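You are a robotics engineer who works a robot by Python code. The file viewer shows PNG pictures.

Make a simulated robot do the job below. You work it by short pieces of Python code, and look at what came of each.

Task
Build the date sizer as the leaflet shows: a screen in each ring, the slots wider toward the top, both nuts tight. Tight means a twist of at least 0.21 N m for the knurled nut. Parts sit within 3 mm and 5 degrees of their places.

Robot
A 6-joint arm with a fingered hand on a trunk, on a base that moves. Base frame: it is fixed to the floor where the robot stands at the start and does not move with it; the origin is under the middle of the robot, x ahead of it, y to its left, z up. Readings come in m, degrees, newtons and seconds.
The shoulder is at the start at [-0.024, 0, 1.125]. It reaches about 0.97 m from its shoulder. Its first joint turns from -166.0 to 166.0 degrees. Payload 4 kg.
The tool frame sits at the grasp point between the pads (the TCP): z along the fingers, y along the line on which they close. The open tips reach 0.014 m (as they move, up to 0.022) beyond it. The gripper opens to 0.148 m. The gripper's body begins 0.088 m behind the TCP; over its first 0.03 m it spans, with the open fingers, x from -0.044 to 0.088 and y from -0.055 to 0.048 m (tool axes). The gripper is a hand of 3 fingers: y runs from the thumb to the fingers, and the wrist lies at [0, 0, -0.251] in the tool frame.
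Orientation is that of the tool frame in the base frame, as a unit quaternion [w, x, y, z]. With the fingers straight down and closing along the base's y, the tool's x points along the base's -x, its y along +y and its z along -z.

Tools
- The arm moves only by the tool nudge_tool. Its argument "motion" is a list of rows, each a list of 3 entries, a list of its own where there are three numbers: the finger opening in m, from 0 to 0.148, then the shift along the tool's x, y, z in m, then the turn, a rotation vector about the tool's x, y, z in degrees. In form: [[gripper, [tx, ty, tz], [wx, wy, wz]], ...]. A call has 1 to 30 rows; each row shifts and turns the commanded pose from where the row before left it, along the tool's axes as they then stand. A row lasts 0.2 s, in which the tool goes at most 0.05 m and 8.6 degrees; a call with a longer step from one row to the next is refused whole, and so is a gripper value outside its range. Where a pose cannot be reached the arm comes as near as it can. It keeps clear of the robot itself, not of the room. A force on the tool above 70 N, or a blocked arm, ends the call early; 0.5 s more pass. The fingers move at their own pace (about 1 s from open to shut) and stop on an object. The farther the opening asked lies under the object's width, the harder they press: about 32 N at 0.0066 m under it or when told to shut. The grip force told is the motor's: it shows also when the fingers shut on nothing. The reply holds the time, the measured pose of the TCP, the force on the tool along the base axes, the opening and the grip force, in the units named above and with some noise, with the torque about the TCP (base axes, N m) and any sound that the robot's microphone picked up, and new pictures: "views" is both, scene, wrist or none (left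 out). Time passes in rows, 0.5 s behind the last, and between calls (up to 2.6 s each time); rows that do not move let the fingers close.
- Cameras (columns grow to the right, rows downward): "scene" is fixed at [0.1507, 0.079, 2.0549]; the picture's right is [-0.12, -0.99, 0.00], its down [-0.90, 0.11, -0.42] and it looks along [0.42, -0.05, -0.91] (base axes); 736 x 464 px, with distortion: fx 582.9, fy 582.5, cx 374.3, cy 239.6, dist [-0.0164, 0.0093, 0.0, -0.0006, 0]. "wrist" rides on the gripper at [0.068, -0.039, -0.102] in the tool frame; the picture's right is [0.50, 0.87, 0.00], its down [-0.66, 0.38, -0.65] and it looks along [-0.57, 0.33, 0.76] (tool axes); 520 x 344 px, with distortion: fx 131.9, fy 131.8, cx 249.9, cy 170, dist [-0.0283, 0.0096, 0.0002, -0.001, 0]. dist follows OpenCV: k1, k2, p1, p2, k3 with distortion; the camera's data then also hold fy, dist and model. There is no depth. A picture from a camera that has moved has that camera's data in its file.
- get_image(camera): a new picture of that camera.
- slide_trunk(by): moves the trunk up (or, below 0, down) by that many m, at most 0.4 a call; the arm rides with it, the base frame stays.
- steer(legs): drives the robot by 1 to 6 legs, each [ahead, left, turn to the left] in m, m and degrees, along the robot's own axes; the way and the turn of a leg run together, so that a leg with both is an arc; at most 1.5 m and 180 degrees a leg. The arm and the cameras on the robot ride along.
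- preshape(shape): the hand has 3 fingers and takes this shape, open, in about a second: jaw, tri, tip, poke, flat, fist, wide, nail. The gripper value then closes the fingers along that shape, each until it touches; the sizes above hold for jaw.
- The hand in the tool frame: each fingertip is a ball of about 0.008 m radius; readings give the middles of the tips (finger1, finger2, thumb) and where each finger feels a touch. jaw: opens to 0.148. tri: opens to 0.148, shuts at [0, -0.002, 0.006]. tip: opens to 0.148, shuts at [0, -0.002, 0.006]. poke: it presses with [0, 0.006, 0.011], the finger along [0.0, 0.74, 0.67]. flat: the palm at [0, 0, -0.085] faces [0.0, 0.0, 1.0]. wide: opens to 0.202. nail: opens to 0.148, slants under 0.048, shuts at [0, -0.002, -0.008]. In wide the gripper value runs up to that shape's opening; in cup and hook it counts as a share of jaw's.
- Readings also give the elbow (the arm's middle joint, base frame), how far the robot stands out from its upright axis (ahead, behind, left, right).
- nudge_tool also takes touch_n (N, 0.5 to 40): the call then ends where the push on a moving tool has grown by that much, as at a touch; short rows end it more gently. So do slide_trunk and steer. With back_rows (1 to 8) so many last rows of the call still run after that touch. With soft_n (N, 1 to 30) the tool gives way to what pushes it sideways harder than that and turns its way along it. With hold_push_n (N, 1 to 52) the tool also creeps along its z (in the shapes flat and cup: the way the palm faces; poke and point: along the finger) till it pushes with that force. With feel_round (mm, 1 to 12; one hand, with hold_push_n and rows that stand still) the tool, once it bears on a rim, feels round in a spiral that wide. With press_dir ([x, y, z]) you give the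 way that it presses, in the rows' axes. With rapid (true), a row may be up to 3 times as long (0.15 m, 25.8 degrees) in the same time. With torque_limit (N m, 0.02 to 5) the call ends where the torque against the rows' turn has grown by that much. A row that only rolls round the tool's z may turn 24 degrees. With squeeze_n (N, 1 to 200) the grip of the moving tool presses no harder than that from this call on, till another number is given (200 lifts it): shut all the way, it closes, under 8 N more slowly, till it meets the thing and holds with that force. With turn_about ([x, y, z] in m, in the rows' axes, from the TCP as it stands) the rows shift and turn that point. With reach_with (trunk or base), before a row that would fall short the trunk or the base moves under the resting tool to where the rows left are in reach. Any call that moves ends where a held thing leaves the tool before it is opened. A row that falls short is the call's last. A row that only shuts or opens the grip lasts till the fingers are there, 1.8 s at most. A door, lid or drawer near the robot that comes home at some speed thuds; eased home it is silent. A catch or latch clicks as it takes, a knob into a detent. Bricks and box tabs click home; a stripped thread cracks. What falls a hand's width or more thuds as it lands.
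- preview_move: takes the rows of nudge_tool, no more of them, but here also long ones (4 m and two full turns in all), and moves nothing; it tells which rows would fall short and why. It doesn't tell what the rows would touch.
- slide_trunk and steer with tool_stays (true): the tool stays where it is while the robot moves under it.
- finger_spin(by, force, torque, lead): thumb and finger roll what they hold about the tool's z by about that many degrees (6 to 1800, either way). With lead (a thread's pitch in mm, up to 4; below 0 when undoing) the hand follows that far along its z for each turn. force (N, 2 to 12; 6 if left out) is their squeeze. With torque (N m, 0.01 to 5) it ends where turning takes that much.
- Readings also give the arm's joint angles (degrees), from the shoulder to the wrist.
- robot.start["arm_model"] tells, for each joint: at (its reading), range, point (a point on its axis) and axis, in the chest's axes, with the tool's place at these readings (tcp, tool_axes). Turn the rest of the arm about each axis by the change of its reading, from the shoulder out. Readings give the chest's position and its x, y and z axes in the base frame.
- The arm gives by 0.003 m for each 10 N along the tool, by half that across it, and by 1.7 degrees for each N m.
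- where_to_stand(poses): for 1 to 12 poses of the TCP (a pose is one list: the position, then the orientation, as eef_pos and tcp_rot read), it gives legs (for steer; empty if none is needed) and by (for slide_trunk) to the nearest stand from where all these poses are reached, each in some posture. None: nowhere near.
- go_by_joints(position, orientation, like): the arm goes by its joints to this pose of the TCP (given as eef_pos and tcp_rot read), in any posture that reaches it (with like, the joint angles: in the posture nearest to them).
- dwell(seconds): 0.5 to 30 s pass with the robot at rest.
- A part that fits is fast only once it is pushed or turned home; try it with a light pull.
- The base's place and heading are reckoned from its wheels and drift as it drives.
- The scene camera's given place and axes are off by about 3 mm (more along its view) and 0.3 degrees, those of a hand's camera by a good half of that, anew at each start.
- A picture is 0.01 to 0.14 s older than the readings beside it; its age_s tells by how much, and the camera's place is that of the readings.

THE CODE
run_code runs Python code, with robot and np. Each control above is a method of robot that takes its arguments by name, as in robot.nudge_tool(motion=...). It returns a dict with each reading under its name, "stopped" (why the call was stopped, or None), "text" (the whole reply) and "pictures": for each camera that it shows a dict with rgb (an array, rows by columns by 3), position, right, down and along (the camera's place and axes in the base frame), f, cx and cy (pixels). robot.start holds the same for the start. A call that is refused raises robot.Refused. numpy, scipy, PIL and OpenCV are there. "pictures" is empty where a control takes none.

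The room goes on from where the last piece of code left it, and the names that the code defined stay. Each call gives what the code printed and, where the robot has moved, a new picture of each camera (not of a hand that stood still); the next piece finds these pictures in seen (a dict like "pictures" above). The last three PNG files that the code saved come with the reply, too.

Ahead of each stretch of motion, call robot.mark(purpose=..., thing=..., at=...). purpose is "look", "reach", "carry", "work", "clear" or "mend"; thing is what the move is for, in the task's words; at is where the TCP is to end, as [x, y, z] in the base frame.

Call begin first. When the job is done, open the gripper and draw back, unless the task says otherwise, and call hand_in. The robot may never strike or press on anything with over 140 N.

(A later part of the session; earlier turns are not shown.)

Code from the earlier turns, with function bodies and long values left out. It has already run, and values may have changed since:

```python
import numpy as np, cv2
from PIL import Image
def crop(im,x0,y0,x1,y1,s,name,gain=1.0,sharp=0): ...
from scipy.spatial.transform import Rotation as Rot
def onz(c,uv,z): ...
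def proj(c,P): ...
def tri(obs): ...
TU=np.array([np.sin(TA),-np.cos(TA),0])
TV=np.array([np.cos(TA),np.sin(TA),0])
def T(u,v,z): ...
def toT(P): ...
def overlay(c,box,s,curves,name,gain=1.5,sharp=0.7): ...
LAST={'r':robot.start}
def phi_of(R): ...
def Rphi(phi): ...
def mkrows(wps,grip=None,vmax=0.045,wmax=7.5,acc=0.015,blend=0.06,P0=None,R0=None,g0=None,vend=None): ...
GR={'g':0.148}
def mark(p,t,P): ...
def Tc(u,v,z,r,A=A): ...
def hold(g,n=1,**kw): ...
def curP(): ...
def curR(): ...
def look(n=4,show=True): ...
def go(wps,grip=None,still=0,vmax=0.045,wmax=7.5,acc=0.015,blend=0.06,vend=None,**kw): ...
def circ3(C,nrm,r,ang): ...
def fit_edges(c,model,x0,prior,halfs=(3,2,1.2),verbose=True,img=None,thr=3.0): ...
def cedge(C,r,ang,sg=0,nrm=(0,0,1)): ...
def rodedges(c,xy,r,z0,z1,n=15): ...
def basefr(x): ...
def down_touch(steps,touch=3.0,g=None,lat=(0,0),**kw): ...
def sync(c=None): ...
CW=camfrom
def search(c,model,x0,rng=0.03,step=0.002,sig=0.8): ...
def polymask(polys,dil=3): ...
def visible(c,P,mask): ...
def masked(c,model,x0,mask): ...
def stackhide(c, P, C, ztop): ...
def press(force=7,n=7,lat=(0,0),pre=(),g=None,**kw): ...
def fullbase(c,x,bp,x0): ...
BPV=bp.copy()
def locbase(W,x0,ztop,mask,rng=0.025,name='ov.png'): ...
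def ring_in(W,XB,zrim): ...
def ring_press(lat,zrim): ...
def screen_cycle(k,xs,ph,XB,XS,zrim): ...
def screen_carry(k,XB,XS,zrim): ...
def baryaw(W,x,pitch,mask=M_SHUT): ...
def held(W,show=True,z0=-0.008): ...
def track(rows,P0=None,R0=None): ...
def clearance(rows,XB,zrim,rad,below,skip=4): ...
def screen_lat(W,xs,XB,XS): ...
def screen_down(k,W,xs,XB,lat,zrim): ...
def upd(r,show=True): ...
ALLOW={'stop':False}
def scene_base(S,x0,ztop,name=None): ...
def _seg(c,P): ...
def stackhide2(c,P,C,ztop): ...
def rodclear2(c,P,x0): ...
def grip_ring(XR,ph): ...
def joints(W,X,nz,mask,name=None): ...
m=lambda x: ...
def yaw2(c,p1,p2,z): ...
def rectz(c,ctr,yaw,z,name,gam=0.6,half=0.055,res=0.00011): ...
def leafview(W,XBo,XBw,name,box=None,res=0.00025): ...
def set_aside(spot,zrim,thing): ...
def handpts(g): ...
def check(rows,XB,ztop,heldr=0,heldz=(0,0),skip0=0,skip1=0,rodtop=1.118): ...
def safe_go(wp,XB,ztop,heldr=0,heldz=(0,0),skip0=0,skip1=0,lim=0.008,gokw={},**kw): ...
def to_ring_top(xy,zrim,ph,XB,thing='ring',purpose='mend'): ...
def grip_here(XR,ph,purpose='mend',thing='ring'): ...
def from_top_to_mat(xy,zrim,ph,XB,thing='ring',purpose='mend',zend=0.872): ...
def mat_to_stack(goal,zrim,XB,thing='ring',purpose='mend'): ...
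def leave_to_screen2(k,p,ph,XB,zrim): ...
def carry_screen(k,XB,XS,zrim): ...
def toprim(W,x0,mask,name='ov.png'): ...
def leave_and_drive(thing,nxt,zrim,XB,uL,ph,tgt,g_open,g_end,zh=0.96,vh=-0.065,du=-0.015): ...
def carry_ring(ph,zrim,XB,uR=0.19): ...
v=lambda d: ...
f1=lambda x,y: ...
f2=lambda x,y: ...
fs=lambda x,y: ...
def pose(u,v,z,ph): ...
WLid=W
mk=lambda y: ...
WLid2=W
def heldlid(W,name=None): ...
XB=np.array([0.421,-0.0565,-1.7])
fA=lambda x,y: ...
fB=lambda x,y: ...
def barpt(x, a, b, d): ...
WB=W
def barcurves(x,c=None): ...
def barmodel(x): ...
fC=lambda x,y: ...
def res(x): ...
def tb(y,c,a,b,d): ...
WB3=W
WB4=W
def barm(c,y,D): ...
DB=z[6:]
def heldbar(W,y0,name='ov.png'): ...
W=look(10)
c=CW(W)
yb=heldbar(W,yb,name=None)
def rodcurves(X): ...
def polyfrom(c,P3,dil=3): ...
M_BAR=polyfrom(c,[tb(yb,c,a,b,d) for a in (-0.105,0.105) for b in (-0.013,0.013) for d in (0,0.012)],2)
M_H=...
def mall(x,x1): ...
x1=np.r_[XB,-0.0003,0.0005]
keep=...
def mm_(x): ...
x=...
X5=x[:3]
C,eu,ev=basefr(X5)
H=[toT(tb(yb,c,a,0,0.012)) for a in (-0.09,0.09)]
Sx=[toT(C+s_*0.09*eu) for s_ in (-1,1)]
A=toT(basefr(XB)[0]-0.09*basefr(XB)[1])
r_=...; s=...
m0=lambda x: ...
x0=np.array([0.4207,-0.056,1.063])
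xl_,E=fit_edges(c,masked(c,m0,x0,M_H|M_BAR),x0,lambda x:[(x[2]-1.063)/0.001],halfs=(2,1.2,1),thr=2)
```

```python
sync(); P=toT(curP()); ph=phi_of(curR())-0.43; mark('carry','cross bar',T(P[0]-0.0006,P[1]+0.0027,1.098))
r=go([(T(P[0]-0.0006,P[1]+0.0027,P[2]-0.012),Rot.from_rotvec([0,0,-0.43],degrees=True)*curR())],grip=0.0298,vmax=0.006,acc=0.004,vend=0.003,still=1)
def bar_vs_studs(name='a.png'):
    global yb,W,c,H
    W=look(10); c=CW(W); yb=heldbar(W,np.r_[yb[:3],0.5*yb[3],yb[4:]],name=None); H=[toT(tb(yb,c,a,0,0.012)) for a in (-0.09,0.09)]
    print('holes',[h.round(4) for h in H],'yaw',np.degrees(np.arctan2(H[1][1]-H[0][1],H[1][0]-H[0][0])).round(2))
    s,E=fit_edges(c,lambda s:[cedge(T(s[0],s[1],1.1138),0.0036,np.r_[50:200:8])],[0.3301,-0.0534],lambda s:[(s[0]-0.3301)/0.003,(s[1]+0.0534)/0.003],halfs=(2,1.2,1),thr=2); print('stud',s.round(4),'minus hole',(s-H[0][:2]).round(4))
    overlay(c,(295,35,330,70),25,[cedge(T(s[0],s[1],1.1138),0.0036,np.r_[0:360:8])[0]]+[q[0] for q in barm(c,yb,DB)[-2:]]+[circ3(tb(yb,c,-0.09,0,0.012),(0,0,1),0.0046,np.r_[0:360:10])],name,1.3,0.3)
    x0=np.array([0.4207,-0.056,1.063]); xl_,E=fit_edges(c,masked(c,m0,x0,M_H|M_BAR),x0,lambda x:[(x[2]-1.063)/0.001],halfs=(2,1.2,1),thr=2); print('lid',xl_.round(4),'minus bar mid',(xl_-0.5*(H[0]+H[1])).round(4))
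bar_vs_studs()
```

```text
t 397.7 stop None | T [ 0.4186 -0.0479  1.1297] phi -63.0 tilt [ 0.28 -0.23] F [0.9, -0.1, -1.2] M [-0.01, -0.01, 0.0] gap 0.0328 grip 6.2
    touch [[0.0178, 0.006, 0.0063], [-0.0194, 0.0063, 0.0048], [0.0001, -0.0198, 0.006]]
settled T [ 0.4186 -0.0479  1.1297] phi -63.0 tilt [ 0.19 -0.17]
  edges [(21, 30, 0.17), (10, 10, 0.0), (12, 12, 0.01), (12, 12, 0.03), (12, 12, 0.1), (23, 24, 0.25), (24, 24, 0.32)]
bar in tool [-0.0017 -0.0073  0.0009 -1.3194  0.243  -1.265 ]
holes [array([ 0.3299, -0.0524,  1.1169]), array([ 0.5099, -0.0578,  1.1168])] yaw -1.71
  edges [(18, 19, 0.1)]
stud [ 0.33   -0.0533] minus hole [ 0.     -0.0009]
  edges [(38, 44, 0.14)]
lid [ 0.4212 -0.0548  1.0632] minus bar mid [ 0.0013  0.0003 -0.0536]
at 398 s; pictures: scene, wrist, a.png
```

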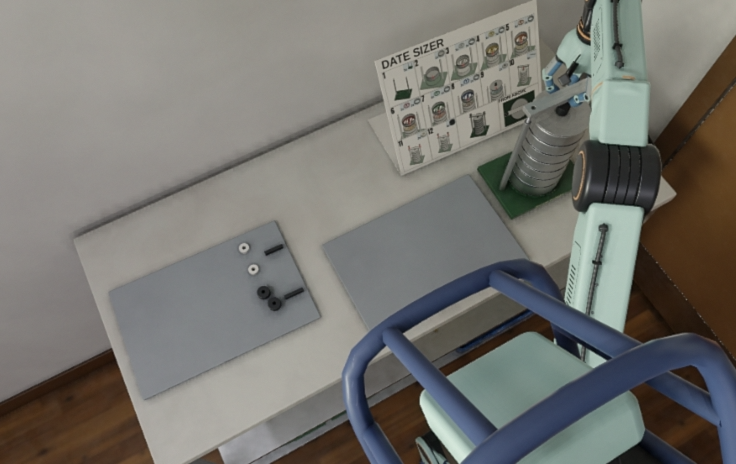

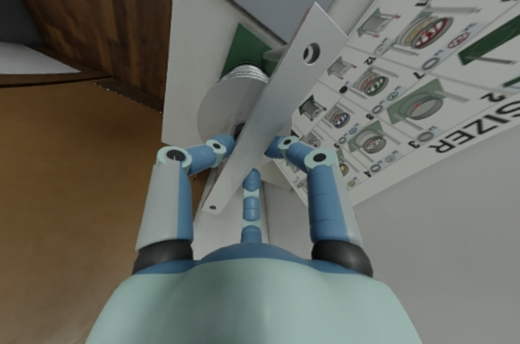

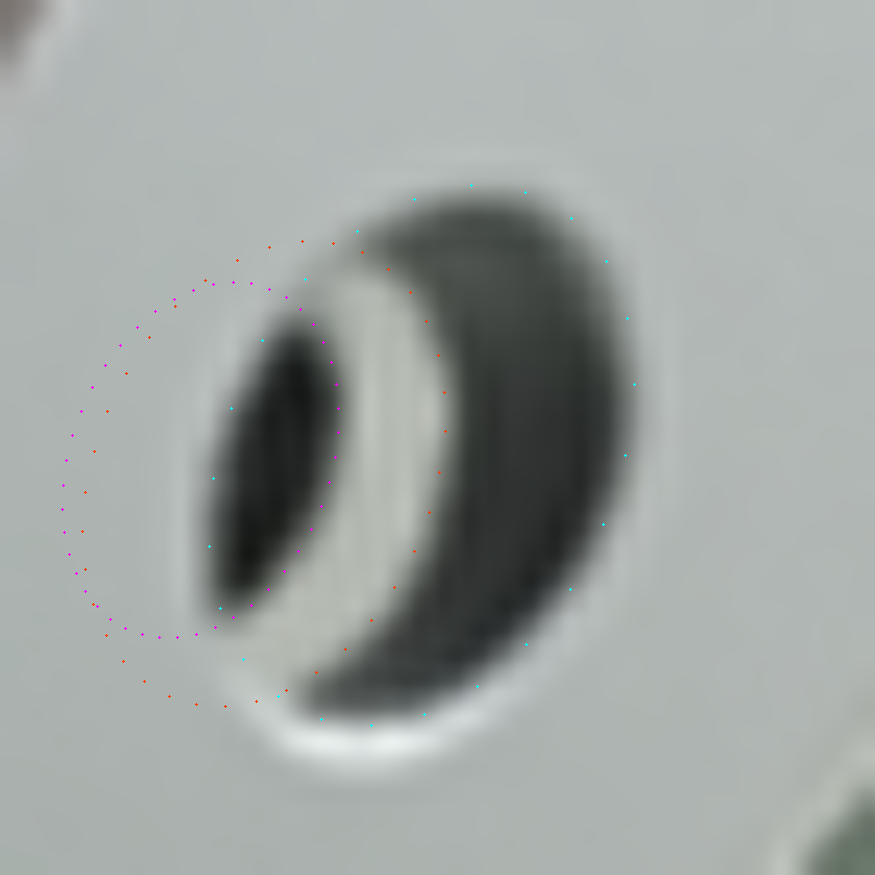

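```python
P=toT(curP()); mark('work','cross bar',T(P[0]+0.0006,P[1]-0.0008,1.098))
ALLOW['stop']=True
r=down_touch([0.0005,0.0015,0.002,0.002,0.002,0.002,0,0],touch=2.0,g=0.0298,lat=(0.0006,-0.0008))
ALLOW['stop']=False
F=np.array(r.get('mean force',r['contact_force'])); M=np.array(r['moment']); print('F uv',np.round([F@TU,F@TV,F[2]],2),'M uv',np.round([M@TU,M@TV,M[2]],2))
W=look(10); c=CW(W); yb=heldbar(W,yb,name='ov.png'); H=[toT(tb(yb,c,a,0,0.012)) for a in (-0.09,0.09)]; print([h.round(4) for h in H])
crop(W['f32'],295,35,330,70,20,'a.png',1.3,0.3); crop(W['f32'],197,190,232,225,20,'b.png',1.3,0.3)
```

```text
t 399.2 stop stopped in row 5: the force on the tool changed by as much as was asked; the commanded pose now lies on the row's line, as far along as the tool got | T [ 0.4193 -0.0493  1.1258] phi -63.0 tilt [ 0.22 -0.13] F [-0.1, -0.5, -2.2] M [0.03, 0.0, -0.03] gap 0.0326 grip 6.4
    touch [[0.0182, 0.0051, 0.0057], [-0.019, 0.0053, 0.0057], [0.0001, -0.0202, 0.0064]]
    stopped in row 5 the force on the tool changed by as much as was asked; the commanded pose now lies on the row's line, as far along as the tool got
F uv [ 0.43 -0.28 -2.2 ] M uv [ 0.01  0.03 -0.03]
settled T [ 0.4193 -0.0493  1.1258] phi -62.9 tilt [ 0.28 -0.09]
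  edges [(23, 30, 0.2), (10, 10, 0.01), (12, 12, 0.09), (12, 12, 0.01), (12, 12, 0.1), (21, 24, 0.12), (24, 24, 0.31)]
bar in tool [-0.0016 -0.0073  0.001  -1.2145  0.1197 -1.3146]
[array([ 0.3306, -0.0539,  1.1125]), array([ 0.5105, -0.059 ,  1.1131])]
at 399 s; pictures: scene, wrist, ov.png, a.png, b.png
```

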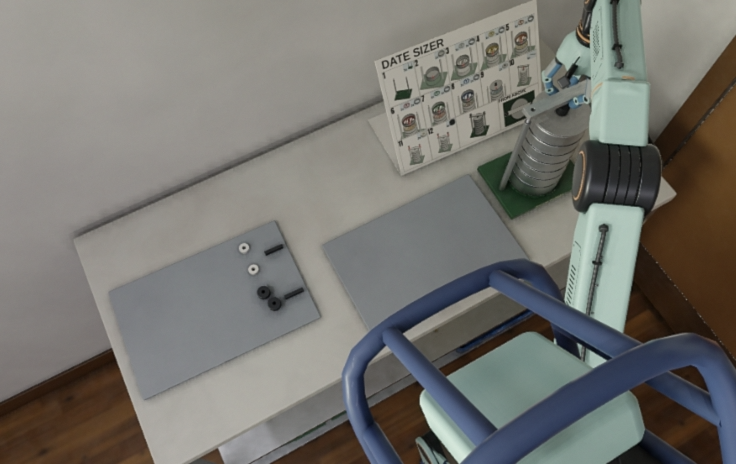

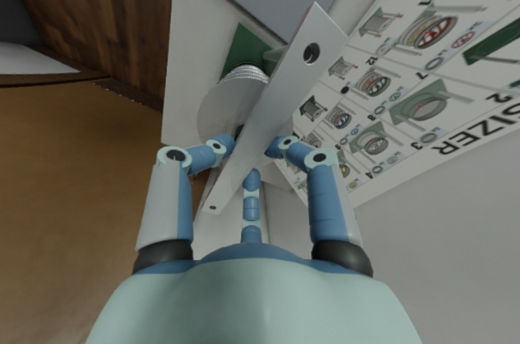

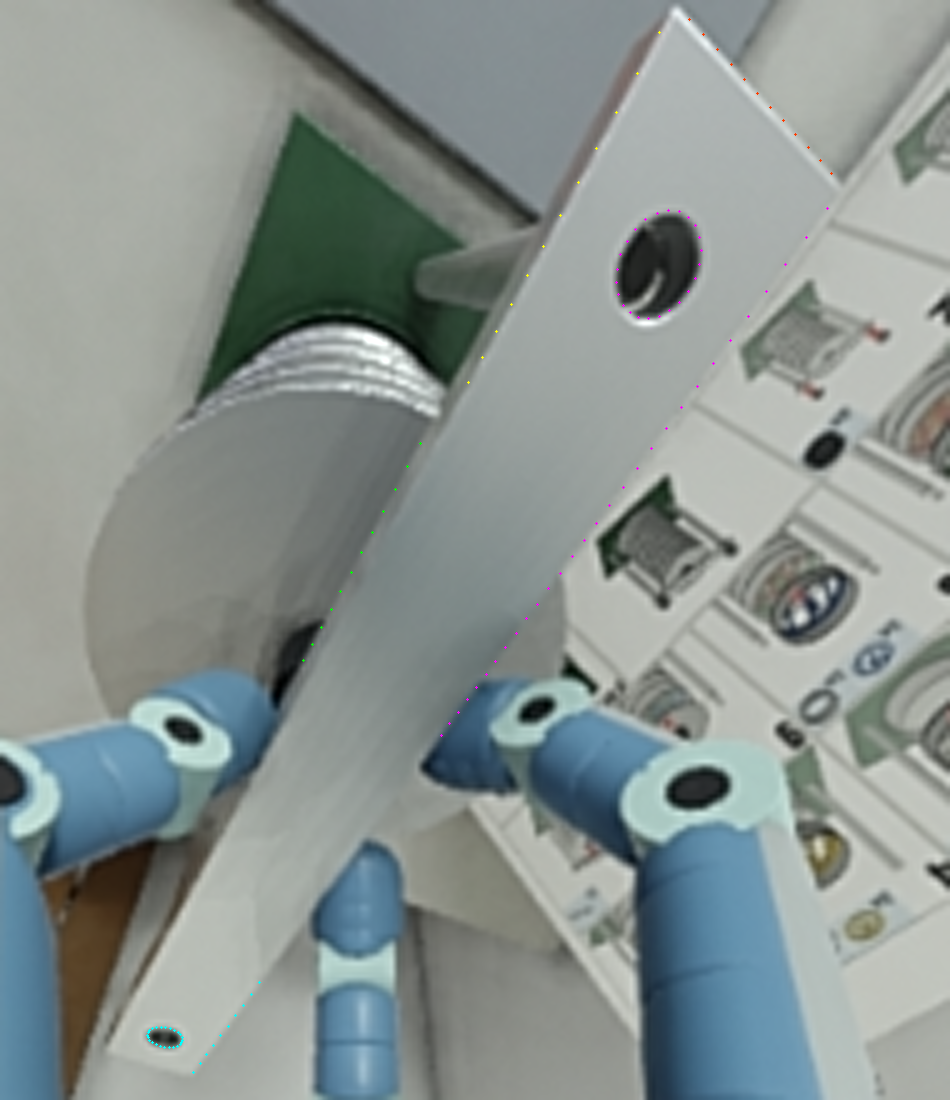

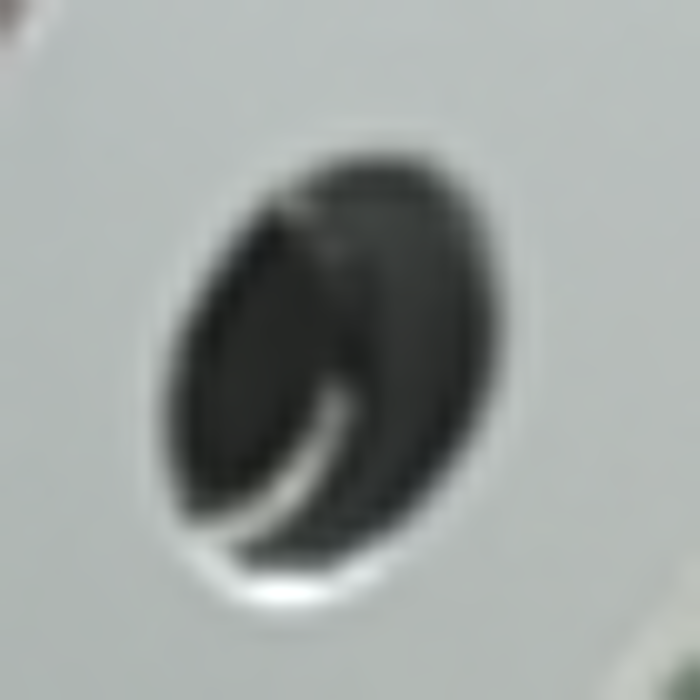

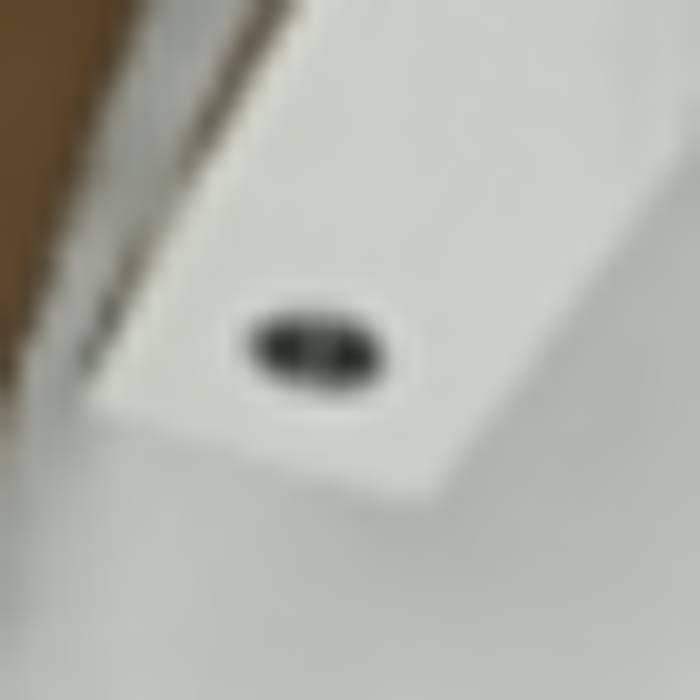

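```python
ALLOW['stop']=True
r=down_touch([0.0003,0.001,0.002,0.002,0.003,0,0],touch=2.5,g=0.0298,lat=(-0.0006,0.0005))
ALLOW['stop']=False
def bar_state():
    global W,c,yb,H
    r=LAST['r']; F=np.array(r.get('mean force',r['contact_force'])); M=np.array(r['moment']); print('F uv',np.round([F@TU,F@TV,F[2]],2),'M uv',np.round([M@TU,M@TV,M[2]],2))
    W=look(10); c=CW(W); yb=heldbar(W,yb,name=None); H=[toT(tb(yb,c,a,0,0.012)) for a in (-0.09,0.09)]; print([h.round(4) for h in H])
    a=crop(W['f32'],295,35,330,70,16,'a.png',1.5,0.3); b=crop(W['f32'],197,185,232,220,16,'a.png',1.3,0.3); Image.fromarray(np.hstack([a,b])).save('a.png')
bar_state()
```

```text
t 400.9 stop None | T [ 0.4179 -0.0488  1.1169] phi -63.0 tilt [ 0.22 -0.13] F [0.6, -0.5, -1.6] M [0.02, 0.0, 0.02] gap 0.0326 grip 6.0
    mean force [0.48, -0.03, -1.74]
    touch [[0.0178, 0.0053, 0.0062], [-0.0187, 0.0064, 0.0049], [0.0007, -0.0202, 0.0059]]
F uv [ 0.2   0.44 -1.74] M uv [0.01 0.02 0.02]
settled T [ 0.4179 -0.0488  1.1169] phi -62.9 tilt [ 0.19 -0.2 ]
  edges [(20, 30, 0.24), (10, 10, 0.05), (12, 12, 0.02), (12, 12, 0.01), (12, 12, 0.09), (22, 24, 0.15), (22, 24, 0.28)]
bar in tool [-0.0016 -0.0073  0.0011 -1.1846  0.0827 -1.2804]
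[array([ 0.3292, -0.0535,  1.1036]), array([ 0.5091, -0.0584,  1.104 ])]
at 401 s; pictures: scene, wrist, a.png
```

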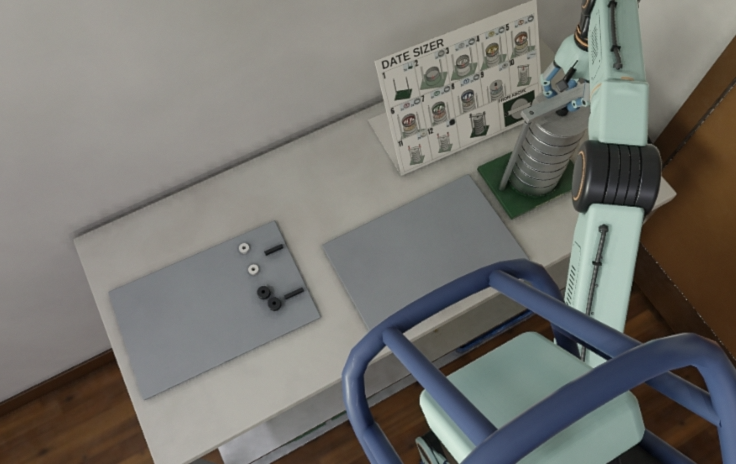

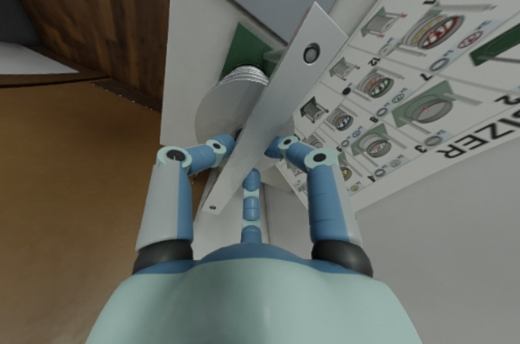

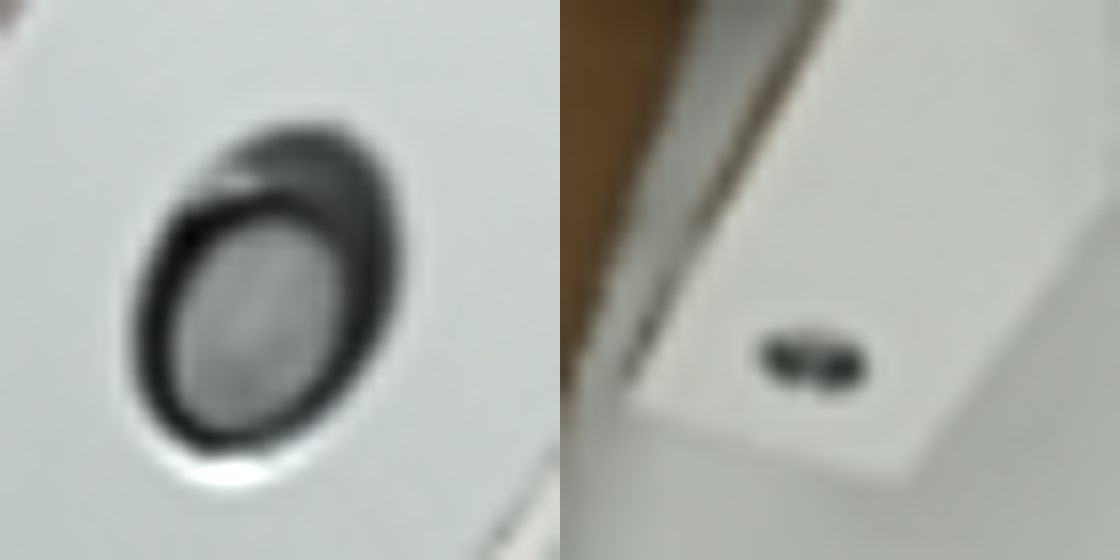

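```python
r=press(3,7,(0.0004,0.0),pre=(0.002,0.003),g=0.0298)
bar_state(); crop(W['f32'],180,0,370,220,5,'ov.png',1.3,0.5)
```

```text
t 402.9 stop None | T [ 0.417  -0.0481  1.1013] phi -63.0 tilt [ 0.28 -0.23] F [-0.3, -0.2, -1.2] M [0.0, -0.01, 0.0] gap 0.0326 grip 6.5
    mean force [0.03, 0.04, -1.76]
    touch [[0.0179, 0.0045, 0.0065], [-0.0195, 0.0052, 0.0048], [0.0, -0.0194, 0.006]]
   F uv [-0.03  0.04 -1.76] M uv [ 0.01 -0.  ]
F uv [-0.03  0.04 -1.76] M uv [ 0.01 -0.    0.  ]
settled T [ 0.417  -0.0481  1.1013] phi -63.0 tilt [ 0.25 -0.13]
  edges [(30, 30, 0.12), (10, 10, 0.1), (12, 12, 0.09), (12, 12, 0.03), (12, 12, 0.01), (16, 24, 0.09), (19, 24, 0.1)]
bar in tool [-0.0018 -0.0074  0.0008 -1.3     0.3902 -1.3334]
[array([ 0.3285, -0.0526,  1.0887]), array([ 0.5084, -0.0579,  1.0883])]
at 403 s; pictures: scene, wrist, a.png, ov.png
```

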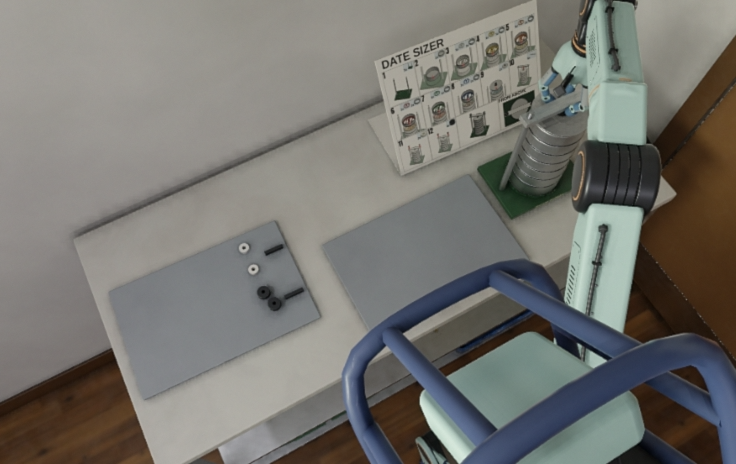

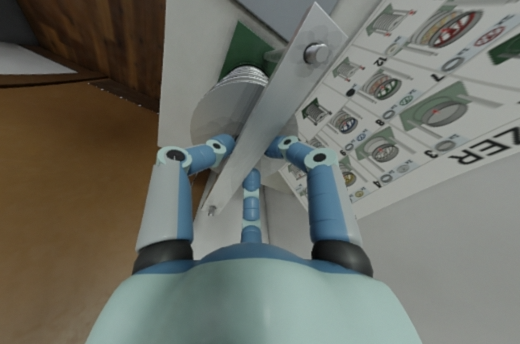

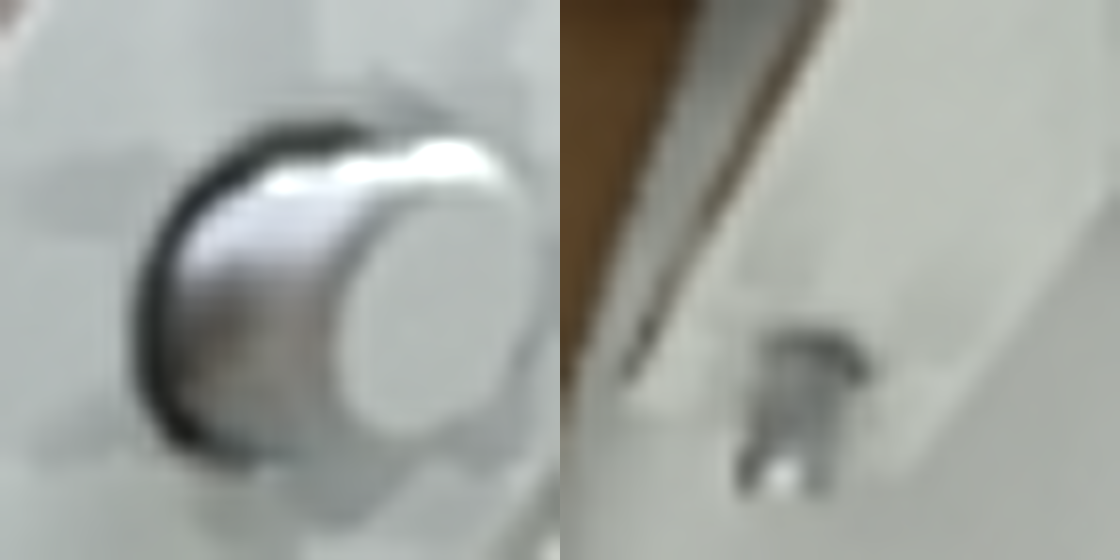

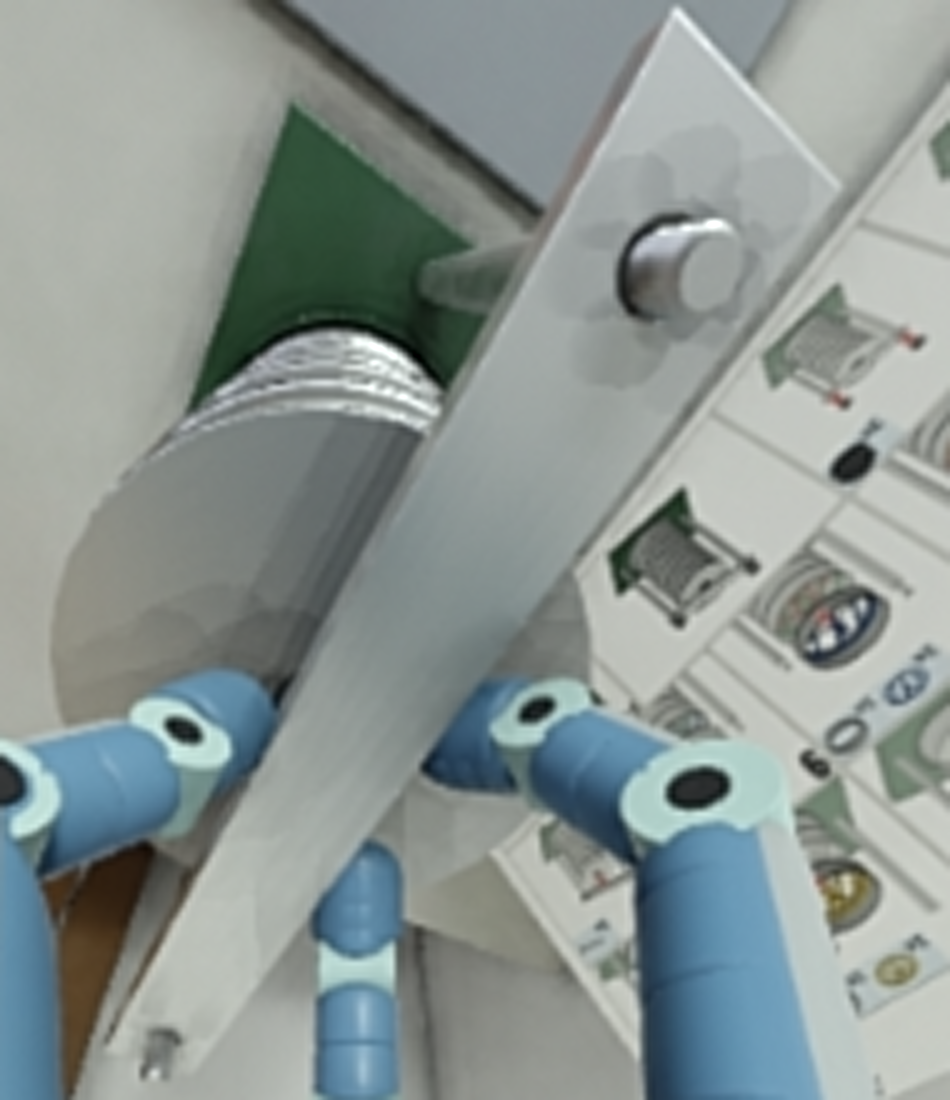

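```python
r=press(3,5,(0.0,0.0),pre=(0.002,),g=0.0298)
bar_state()
```

```text
t 404.4 stop None | T [ 0.4185 -0.0483  1.0968] phi -63.0 tilt [ 0.28 -0.23] F [1.2, -0.4, 1.1] M [0.0, 0.01, 0.02] gap 0.0329 grip 6.1
    mean force [0.35, 0.02, 1.06]
    touch [[0.0185, 0.0044, 0.0061], [-0.0191, 0.0055, 0.0051], [0.0005, -0.0195, 0.0054]]
   F uv [0.11 0.33 1.06] M uv [-0.01  0.  ]
F uv [0.11 0.33 1.06] M uv [-0.01  0.    0.02]
settled T [ 0.4185 -0.0483  1.0968] phi -63.0 tilt [ 0.26 -0.22]
  edges [(29, 30, 0.1), (10, 10, 0.14), (12, 12, 0.01), (12, 12, 0.0), (12, 12, 0.05), (19, 24, 0.1), (21, 24, 0.11)]
bar in tool [-0.0019 -0.0074  0.0003 -1.2601  0.5937 -1.2806]
[array([ 0.3301, -0.0529,  1.085 ]), array([ 0.51  , -0.0582,  1.084 ])]
at 404 s; pictures: scene, wrist, a.png
```

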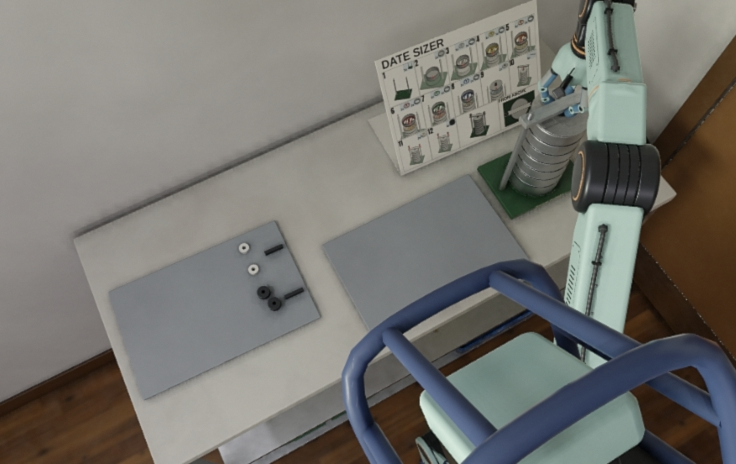

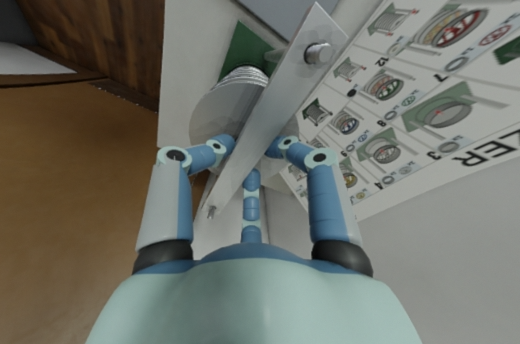

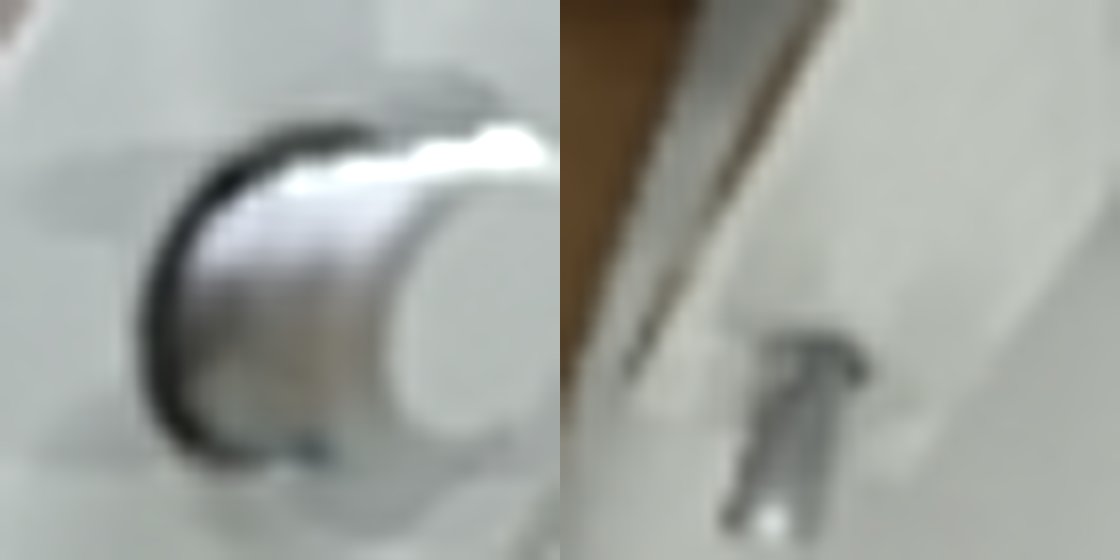

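```python
WB6=W
views=[(WB,(268.5,168.5)),(WB3,(268.7,188.7)),(WB4,(267.7,175.3)),(WLid,tuple(fB(795,799)))]
P,e=tri([(CW(w_),uv) for w_,uv in views]); print('washer1',toT(P).round(4),e); W1=toT(P)
viewsN=[(WB,(190+637/5-0.5,528/5-0.5)),(WB3,(180+745/5-0.5,625/5-0.5)),(WB4,(180+692/5-0.5,570/5-0.5)),(WLid,tuple(fB(655,432))),(WLid2,tuple(fA(733,507)))]
P,e=tri([(CW(w_),uv) for w_,uv in viewsN]); print('nutA',toT(P).round(4),e); NA=toT(P)
c=CW(WB3); W1b=toT(onz(c,(268.7,188.7),W1[2]))
overlay(c,(250,170,290,205),22,[Tc(*W1b,0.0125,np.r_[0:360:15]),Tc(W1b[0],W1b[1],0.803,0.0125,np.r_[0:360:15]),Tc(*W1b,0.0045,np.r_[0:360:30])],'a.png',1.1,0.4)
NAb=toT(onz(c,viewsN[1][1],NA[2]))
overlay(c,(295,90,360,150),14,[Tc(*NAb,0.014,np.r_[0:360:15]),Tc(NAb[0],NAb[1],0.803,0.014,np.r_[0:360:15]),Tc(NAb[0],NAb[1],NAb[2]-0.012,0.014,np.r_[0:360:15]),Tc(*NAb,0.004,np.r_[0:360:30])],'b.png',2.5,0.4)
```

```text
washer1 [-0.2862  0.0465  0.8122] [array([0.28, 0.1 ]), array([0.19, 0.13]), array([-0.52,  0.1 ]), array([-0.  , -0.27])]
nutA [-0.2784 -0.0555  0.8232] [array([0.35, 0.08]), array([-0.07,  0.55]), array([-0.26, -0.52]), array([-0.42, -0.22]), array([0.66, 0.23])]
at 404 s; pictures: a.png, b.png
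```

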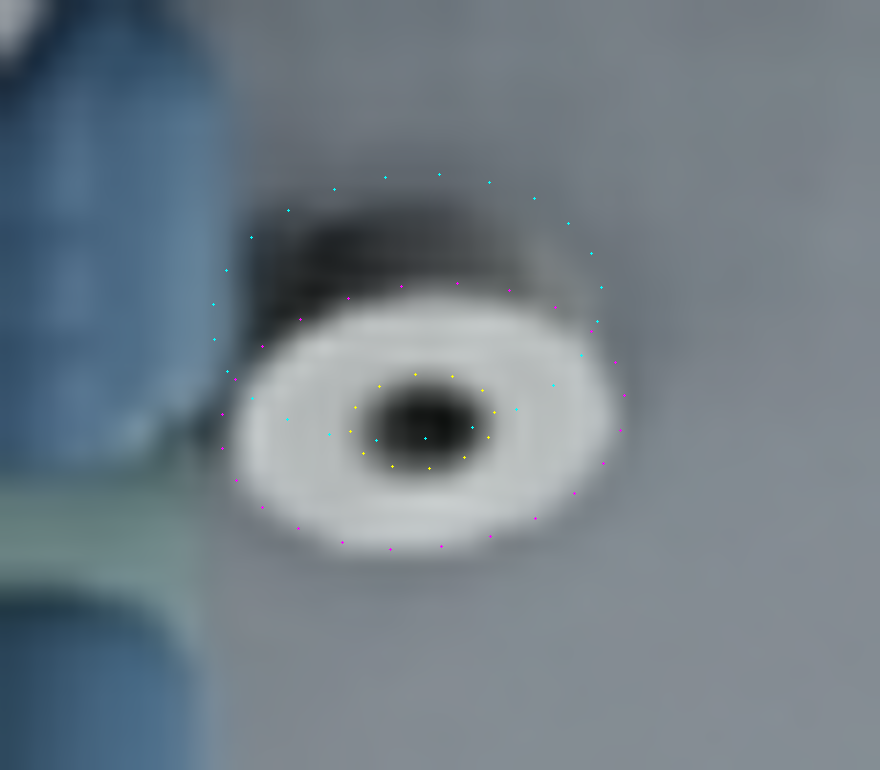

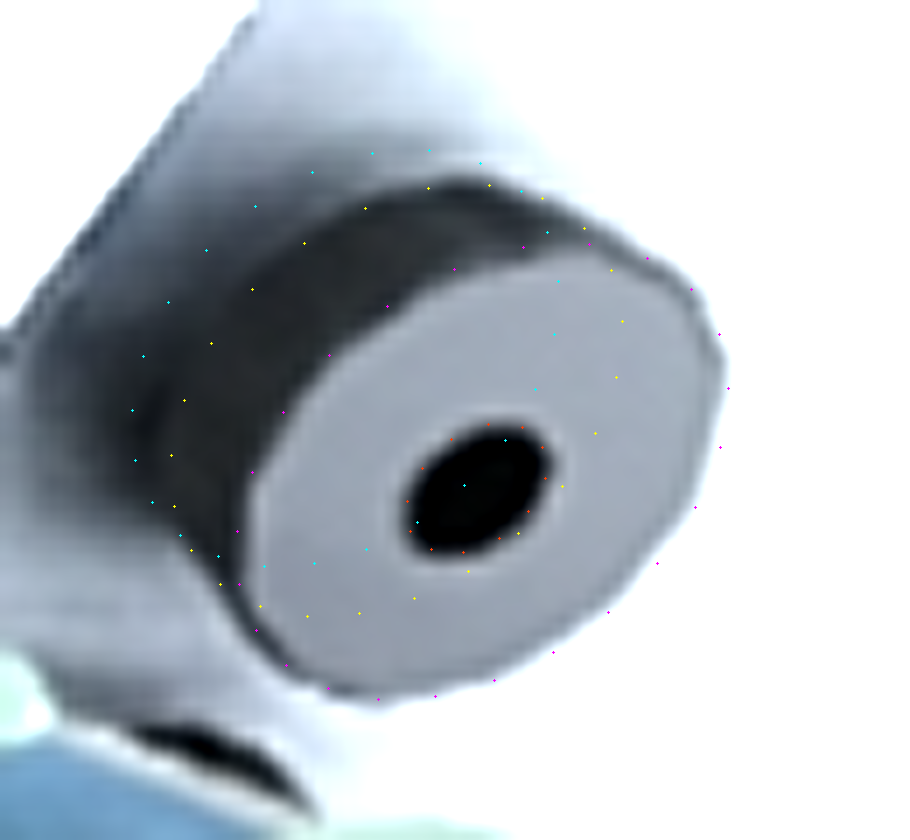

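```python
P=toT(curP()); mark('clear','cross bar',T(P[0],P[1],1.15))
r=hold(0.05); print(r.get('touch')); assert abs(r['contact_force'][2])<2.5 and not r.get('touch')
ph=0; tgW=T(W1[0],W1[1],0.8185)-Rphi(ph).apply([0,-0.0013,0]); t=toT(tgW)
mark('reach','washer',tgW)
wp=[(T(P[0],P[1],1.152),None,0.05),(T(0.26,P[1],1.152),-52,0.048),(T(t[0]+0.02,t[1]-0.008,0.895),ph,0.044),(T(t[0],t[1],0.85),ph,0.044)]
rows=mkrows(wp,grip=0.05,blend=0.03,acc=0.012,vend=0.005); print(robot.preview_move(motion=rows[:30])['text'])
r=safe_go(wp,XB,1.097,grip=0.05,blend=0.03,acc=0.012,vend=0.005,skip0=2,lim=0.008); print(r['joint angles'])
W=look(10); WW1=W; crop(W['f32'],200,100,310,200,9,'a.png',1.1,0.5)
```

```text
t 405.4 stop None | T [ 0.4177 -0.0493  1.0963] phi -63.0 tilt [ 0.28 -0.23] F [-0.2, -0.2, 0.3] M [0.01, 0.02, 0.05] gap 0.0507 grip 0.1
    mean force [0.12, -0.09, 0.96]
None
every row is in reach
fingertips at the last pose, as now bent (base frame): [[0.665, 0.307, 0.844], [0.721, 0.297, 0.844], [0.686, 0.253, 0.844]]
rows 23 clearance {'rod': 0.0224, 'stack': 0.0235}
t 410.3 stop None | T [-0.2869  0.0487  0.8508] phi -0.3 tilt [ 0.   -0.26] F [0.0, 0.2, -0.1] M [0.02, -0.01, 0.0] gap 0.0452 grip 0.0
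[-28.0, 64.6, 0.0, 43.1, -3.8, 65.9, -30.3]
settled T [-0.2869  0.0487  0.8508] phi -0.3 tilt [-0.02 -0.22]
at 410 s; pictures: scene, wrist, a.png
```

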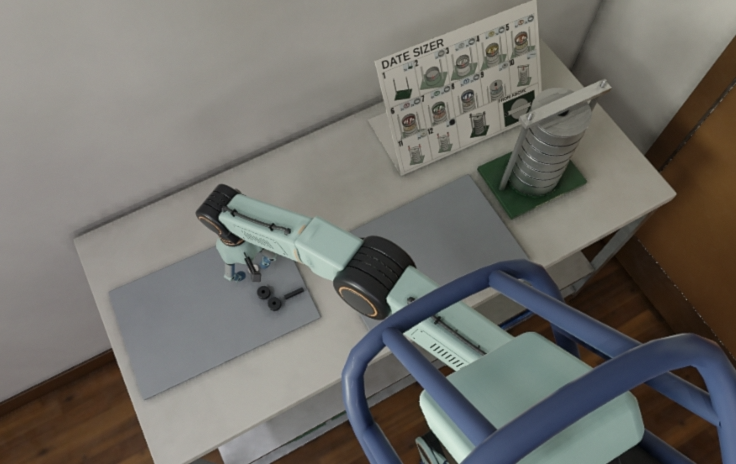

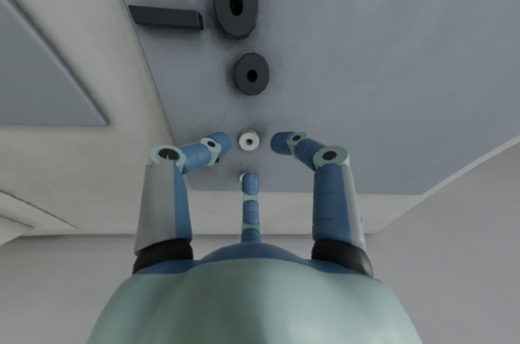

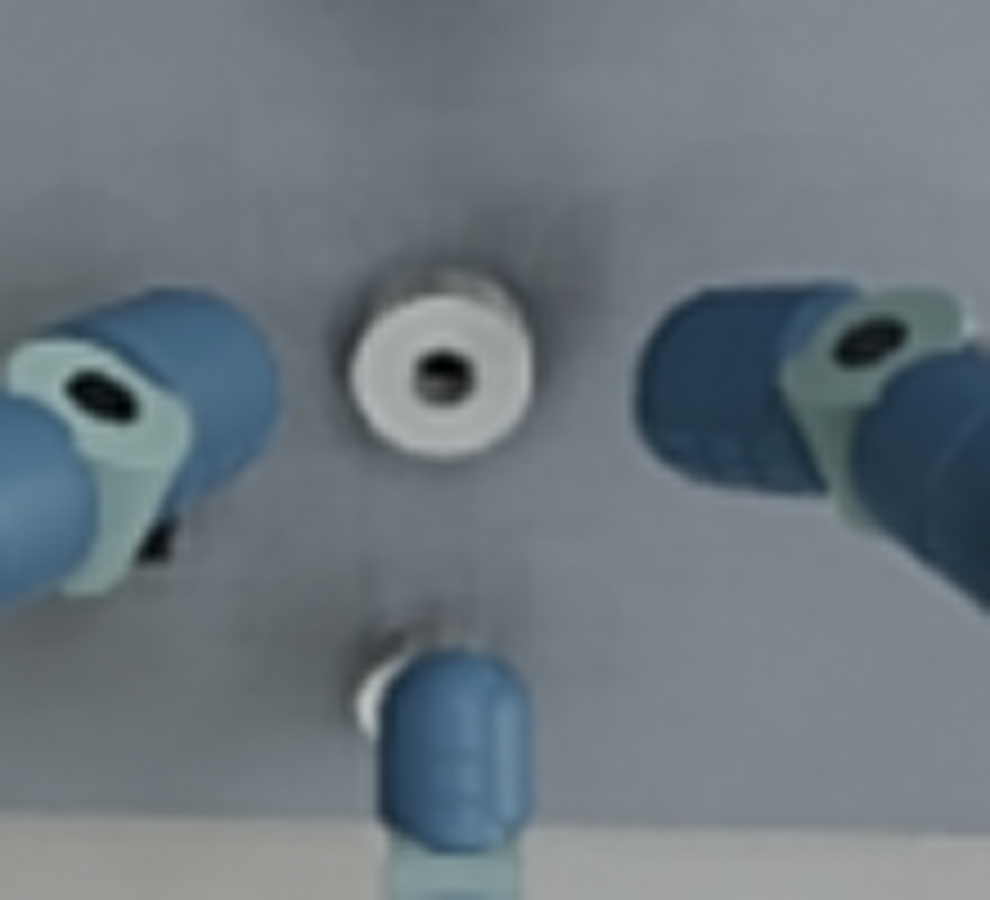

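```python
def fitdisc(W,x0,R_,rh,zs=0.001,rng=0.006,ang=np.r_[0:360:10],name='ov.png',tilt=False,rs=0.0002):
    c=CW(W); x0=np.array(x0,float)
    m=lambda x:[cedge(T(*x[:3]),x[3],ang,0),cedge(T(*x[:3]),x[4],np.r_[0:360:20],0)]
    x=np.r_[x0[:3],R_,rh]
    if rng: x=search(c,m,x,rng,0.0005)
    x,E=fit_edges(c,m,x,lambda x:[(x[2]-x0[2])/zs]*3+[(x[3]-R_)/rs]*3+[(x[4]-rh)/0.0005],halfs=(1.5,1,0.8))
    print('disc',x.round(4),'rel tool',c['R'].inv().apply(T(*x[:3])-c['P']).round(4))
    if name:
        u,v_=proj(c,T(*x[:3])).astype(int); overlay(c,(u-28,v_-28,u+28,v_+28),15,[q[0] for q in m(x)],name,1.3,0.4)
    return x
xw=fitdisc(W,[W1[0],W1[1],0.8115],0.012,0.0043)
def down_to_tray(xw,ph,g=0.044,zc=0.8172):
    sync(); tg=T(xw[0],xw[1],zc+0.005)-Rphi(ph).apply([0,-0.0013,0]); mark('reach','washer',tg-[0,0,0.004])
    rows=mkrows([(tg+[0,0,0.012],ph),(tg,ph)],grip=g,vmax=0.005,acc=0.005,blend=0.008,vend=0.003)
    rows+=[[g,[0,0,0.0015],[0,0,0]]]*7+[[g,[0,0,-0.0012],[0,0,0]]]
    ALLOW['stop']=True
    try: r=upd(robot.nudge_tool(motion=rows,touch_n=2.0,back_rows=1))
    finally: ALLOW['stop']=False
    GR['g']=g; print('err',(toT(r['eef_pos'])-toT(tg)).round(4)); return r
r=down_to_tray(xw,-0.3)
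```

```text
edges [(33, 36, 0.09), (18, 18, 0.01)]
disc [-0.286   0.0471  0.8113  0.0118  0.004 ] rel tool [ 0.0009 -0.0015  0.0395]
t 413.0 stop None | T [-0.2884  0.0486  0.8242] phi -0.3 tilt [-0.1  -0.21] F [1.3, -0.5, -0.8] M [-0.03, 0.02, 0.02] gap 0.045 grip 0.0
    a touch in row 9; it went on from row 15 
err [-0.0012  0.0008  0.002 ]
at 413 s; pictures: scene, wrist, ov.png
```

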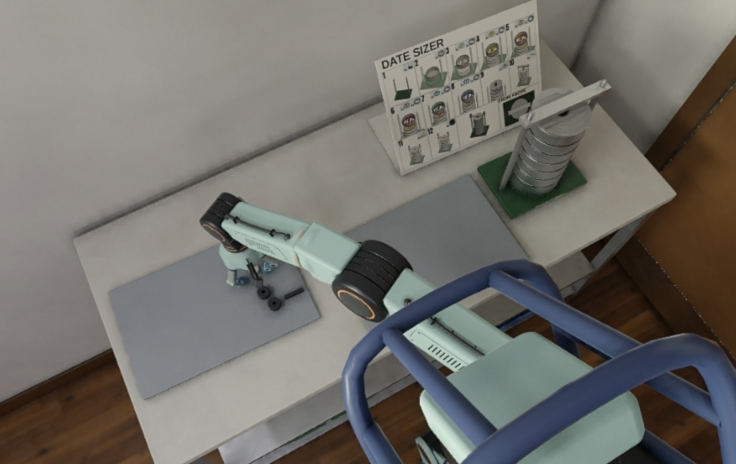

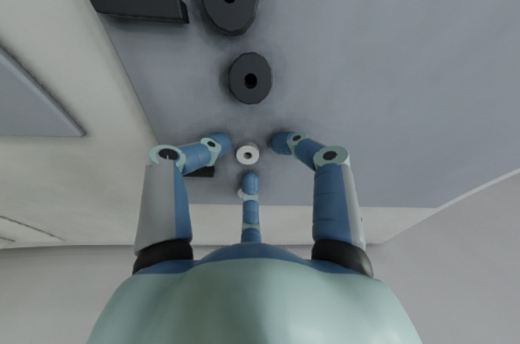

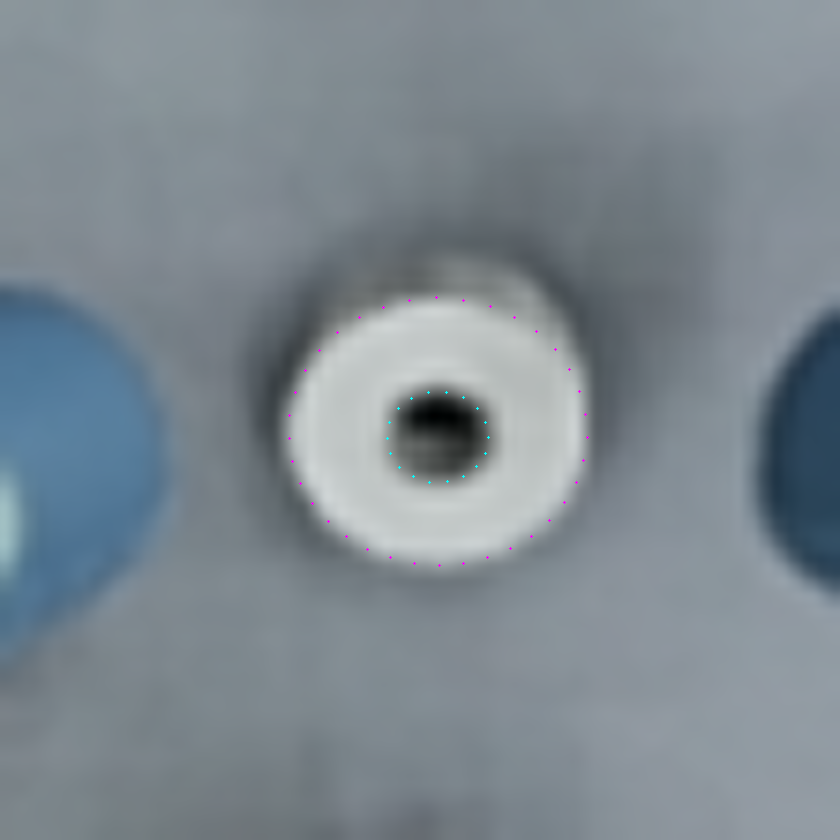

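```python
print(r['text'])
W=look(10); WW2=W; xw2=fitdisc(W,xw[:3],0.0118,0.004,zs=0.004,rs=0.00005)
P,e=tri([(CW(WW1),proj(CW(WW1),T(*xw[:3]))),(CW(W),proj(CW(W),T(*xw2[:3])))]); print(toT(P).round(4),e)
crop(W['f32'],195,115,305,205,9,'a.png',1.3,0.5)
```

```text
time: 413.0
eef_pos: [0.69, 0.2862, 0.8242]
tcp_rot: [-0.002, 0.078, 0.997, 0.0]
contact_force: [1.3, -0.5, -0.8]
moment: [-0.03, 0.02, 0.02]
finger_gap: 0.045
grasp_force: 0.0
shape: jaw
fingertips: [[0.0264, 0.0153, 0.0059], [-0.0267, 0.0149, 0.006], [-0.0003, -0.0298, 0.0058]]
joint angles: [-28.0, 67.1, 0.0, 42.4, -3.8, 63.9, -30.2]
elbow: [0.4848, 0.0341, 1.1917]
joints allow a turn about the tool's z of: [200.0, -140.0]
a touch in row 9; it went on from row 15
trunk travel left (down, up): [-0.275, 0.042]
robot x, y, heading: [0.2627, -0.2324, 21.5]
stands out: [0.659, 0.278, 0.392, 0.26]
chest position: [0.2106, -0.2564, 1.1304]
chest axes: [[0.9221, 0.3638, -0.1322], [-0.367, 0.9302, 0.0], [0.123, 0.0485, 0.9912]]
settled T [-0.2884  0.0486  0.8242] phi -0.2 tilt [-0.11 -0.16]
  edges [(34, 36, 0.09), (18, 18, 0.01)]
disc [-0.2861  0.0476  0.812   0.0118  0.0042] rel tool [-0.0004 -0.0024  0.0122]
[-0.2861  0.0431  0.8186] [array([0.06, 0.01]), array([-0.07, -0.01])]
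at 413 s; pictures: ov.png, a.png
```

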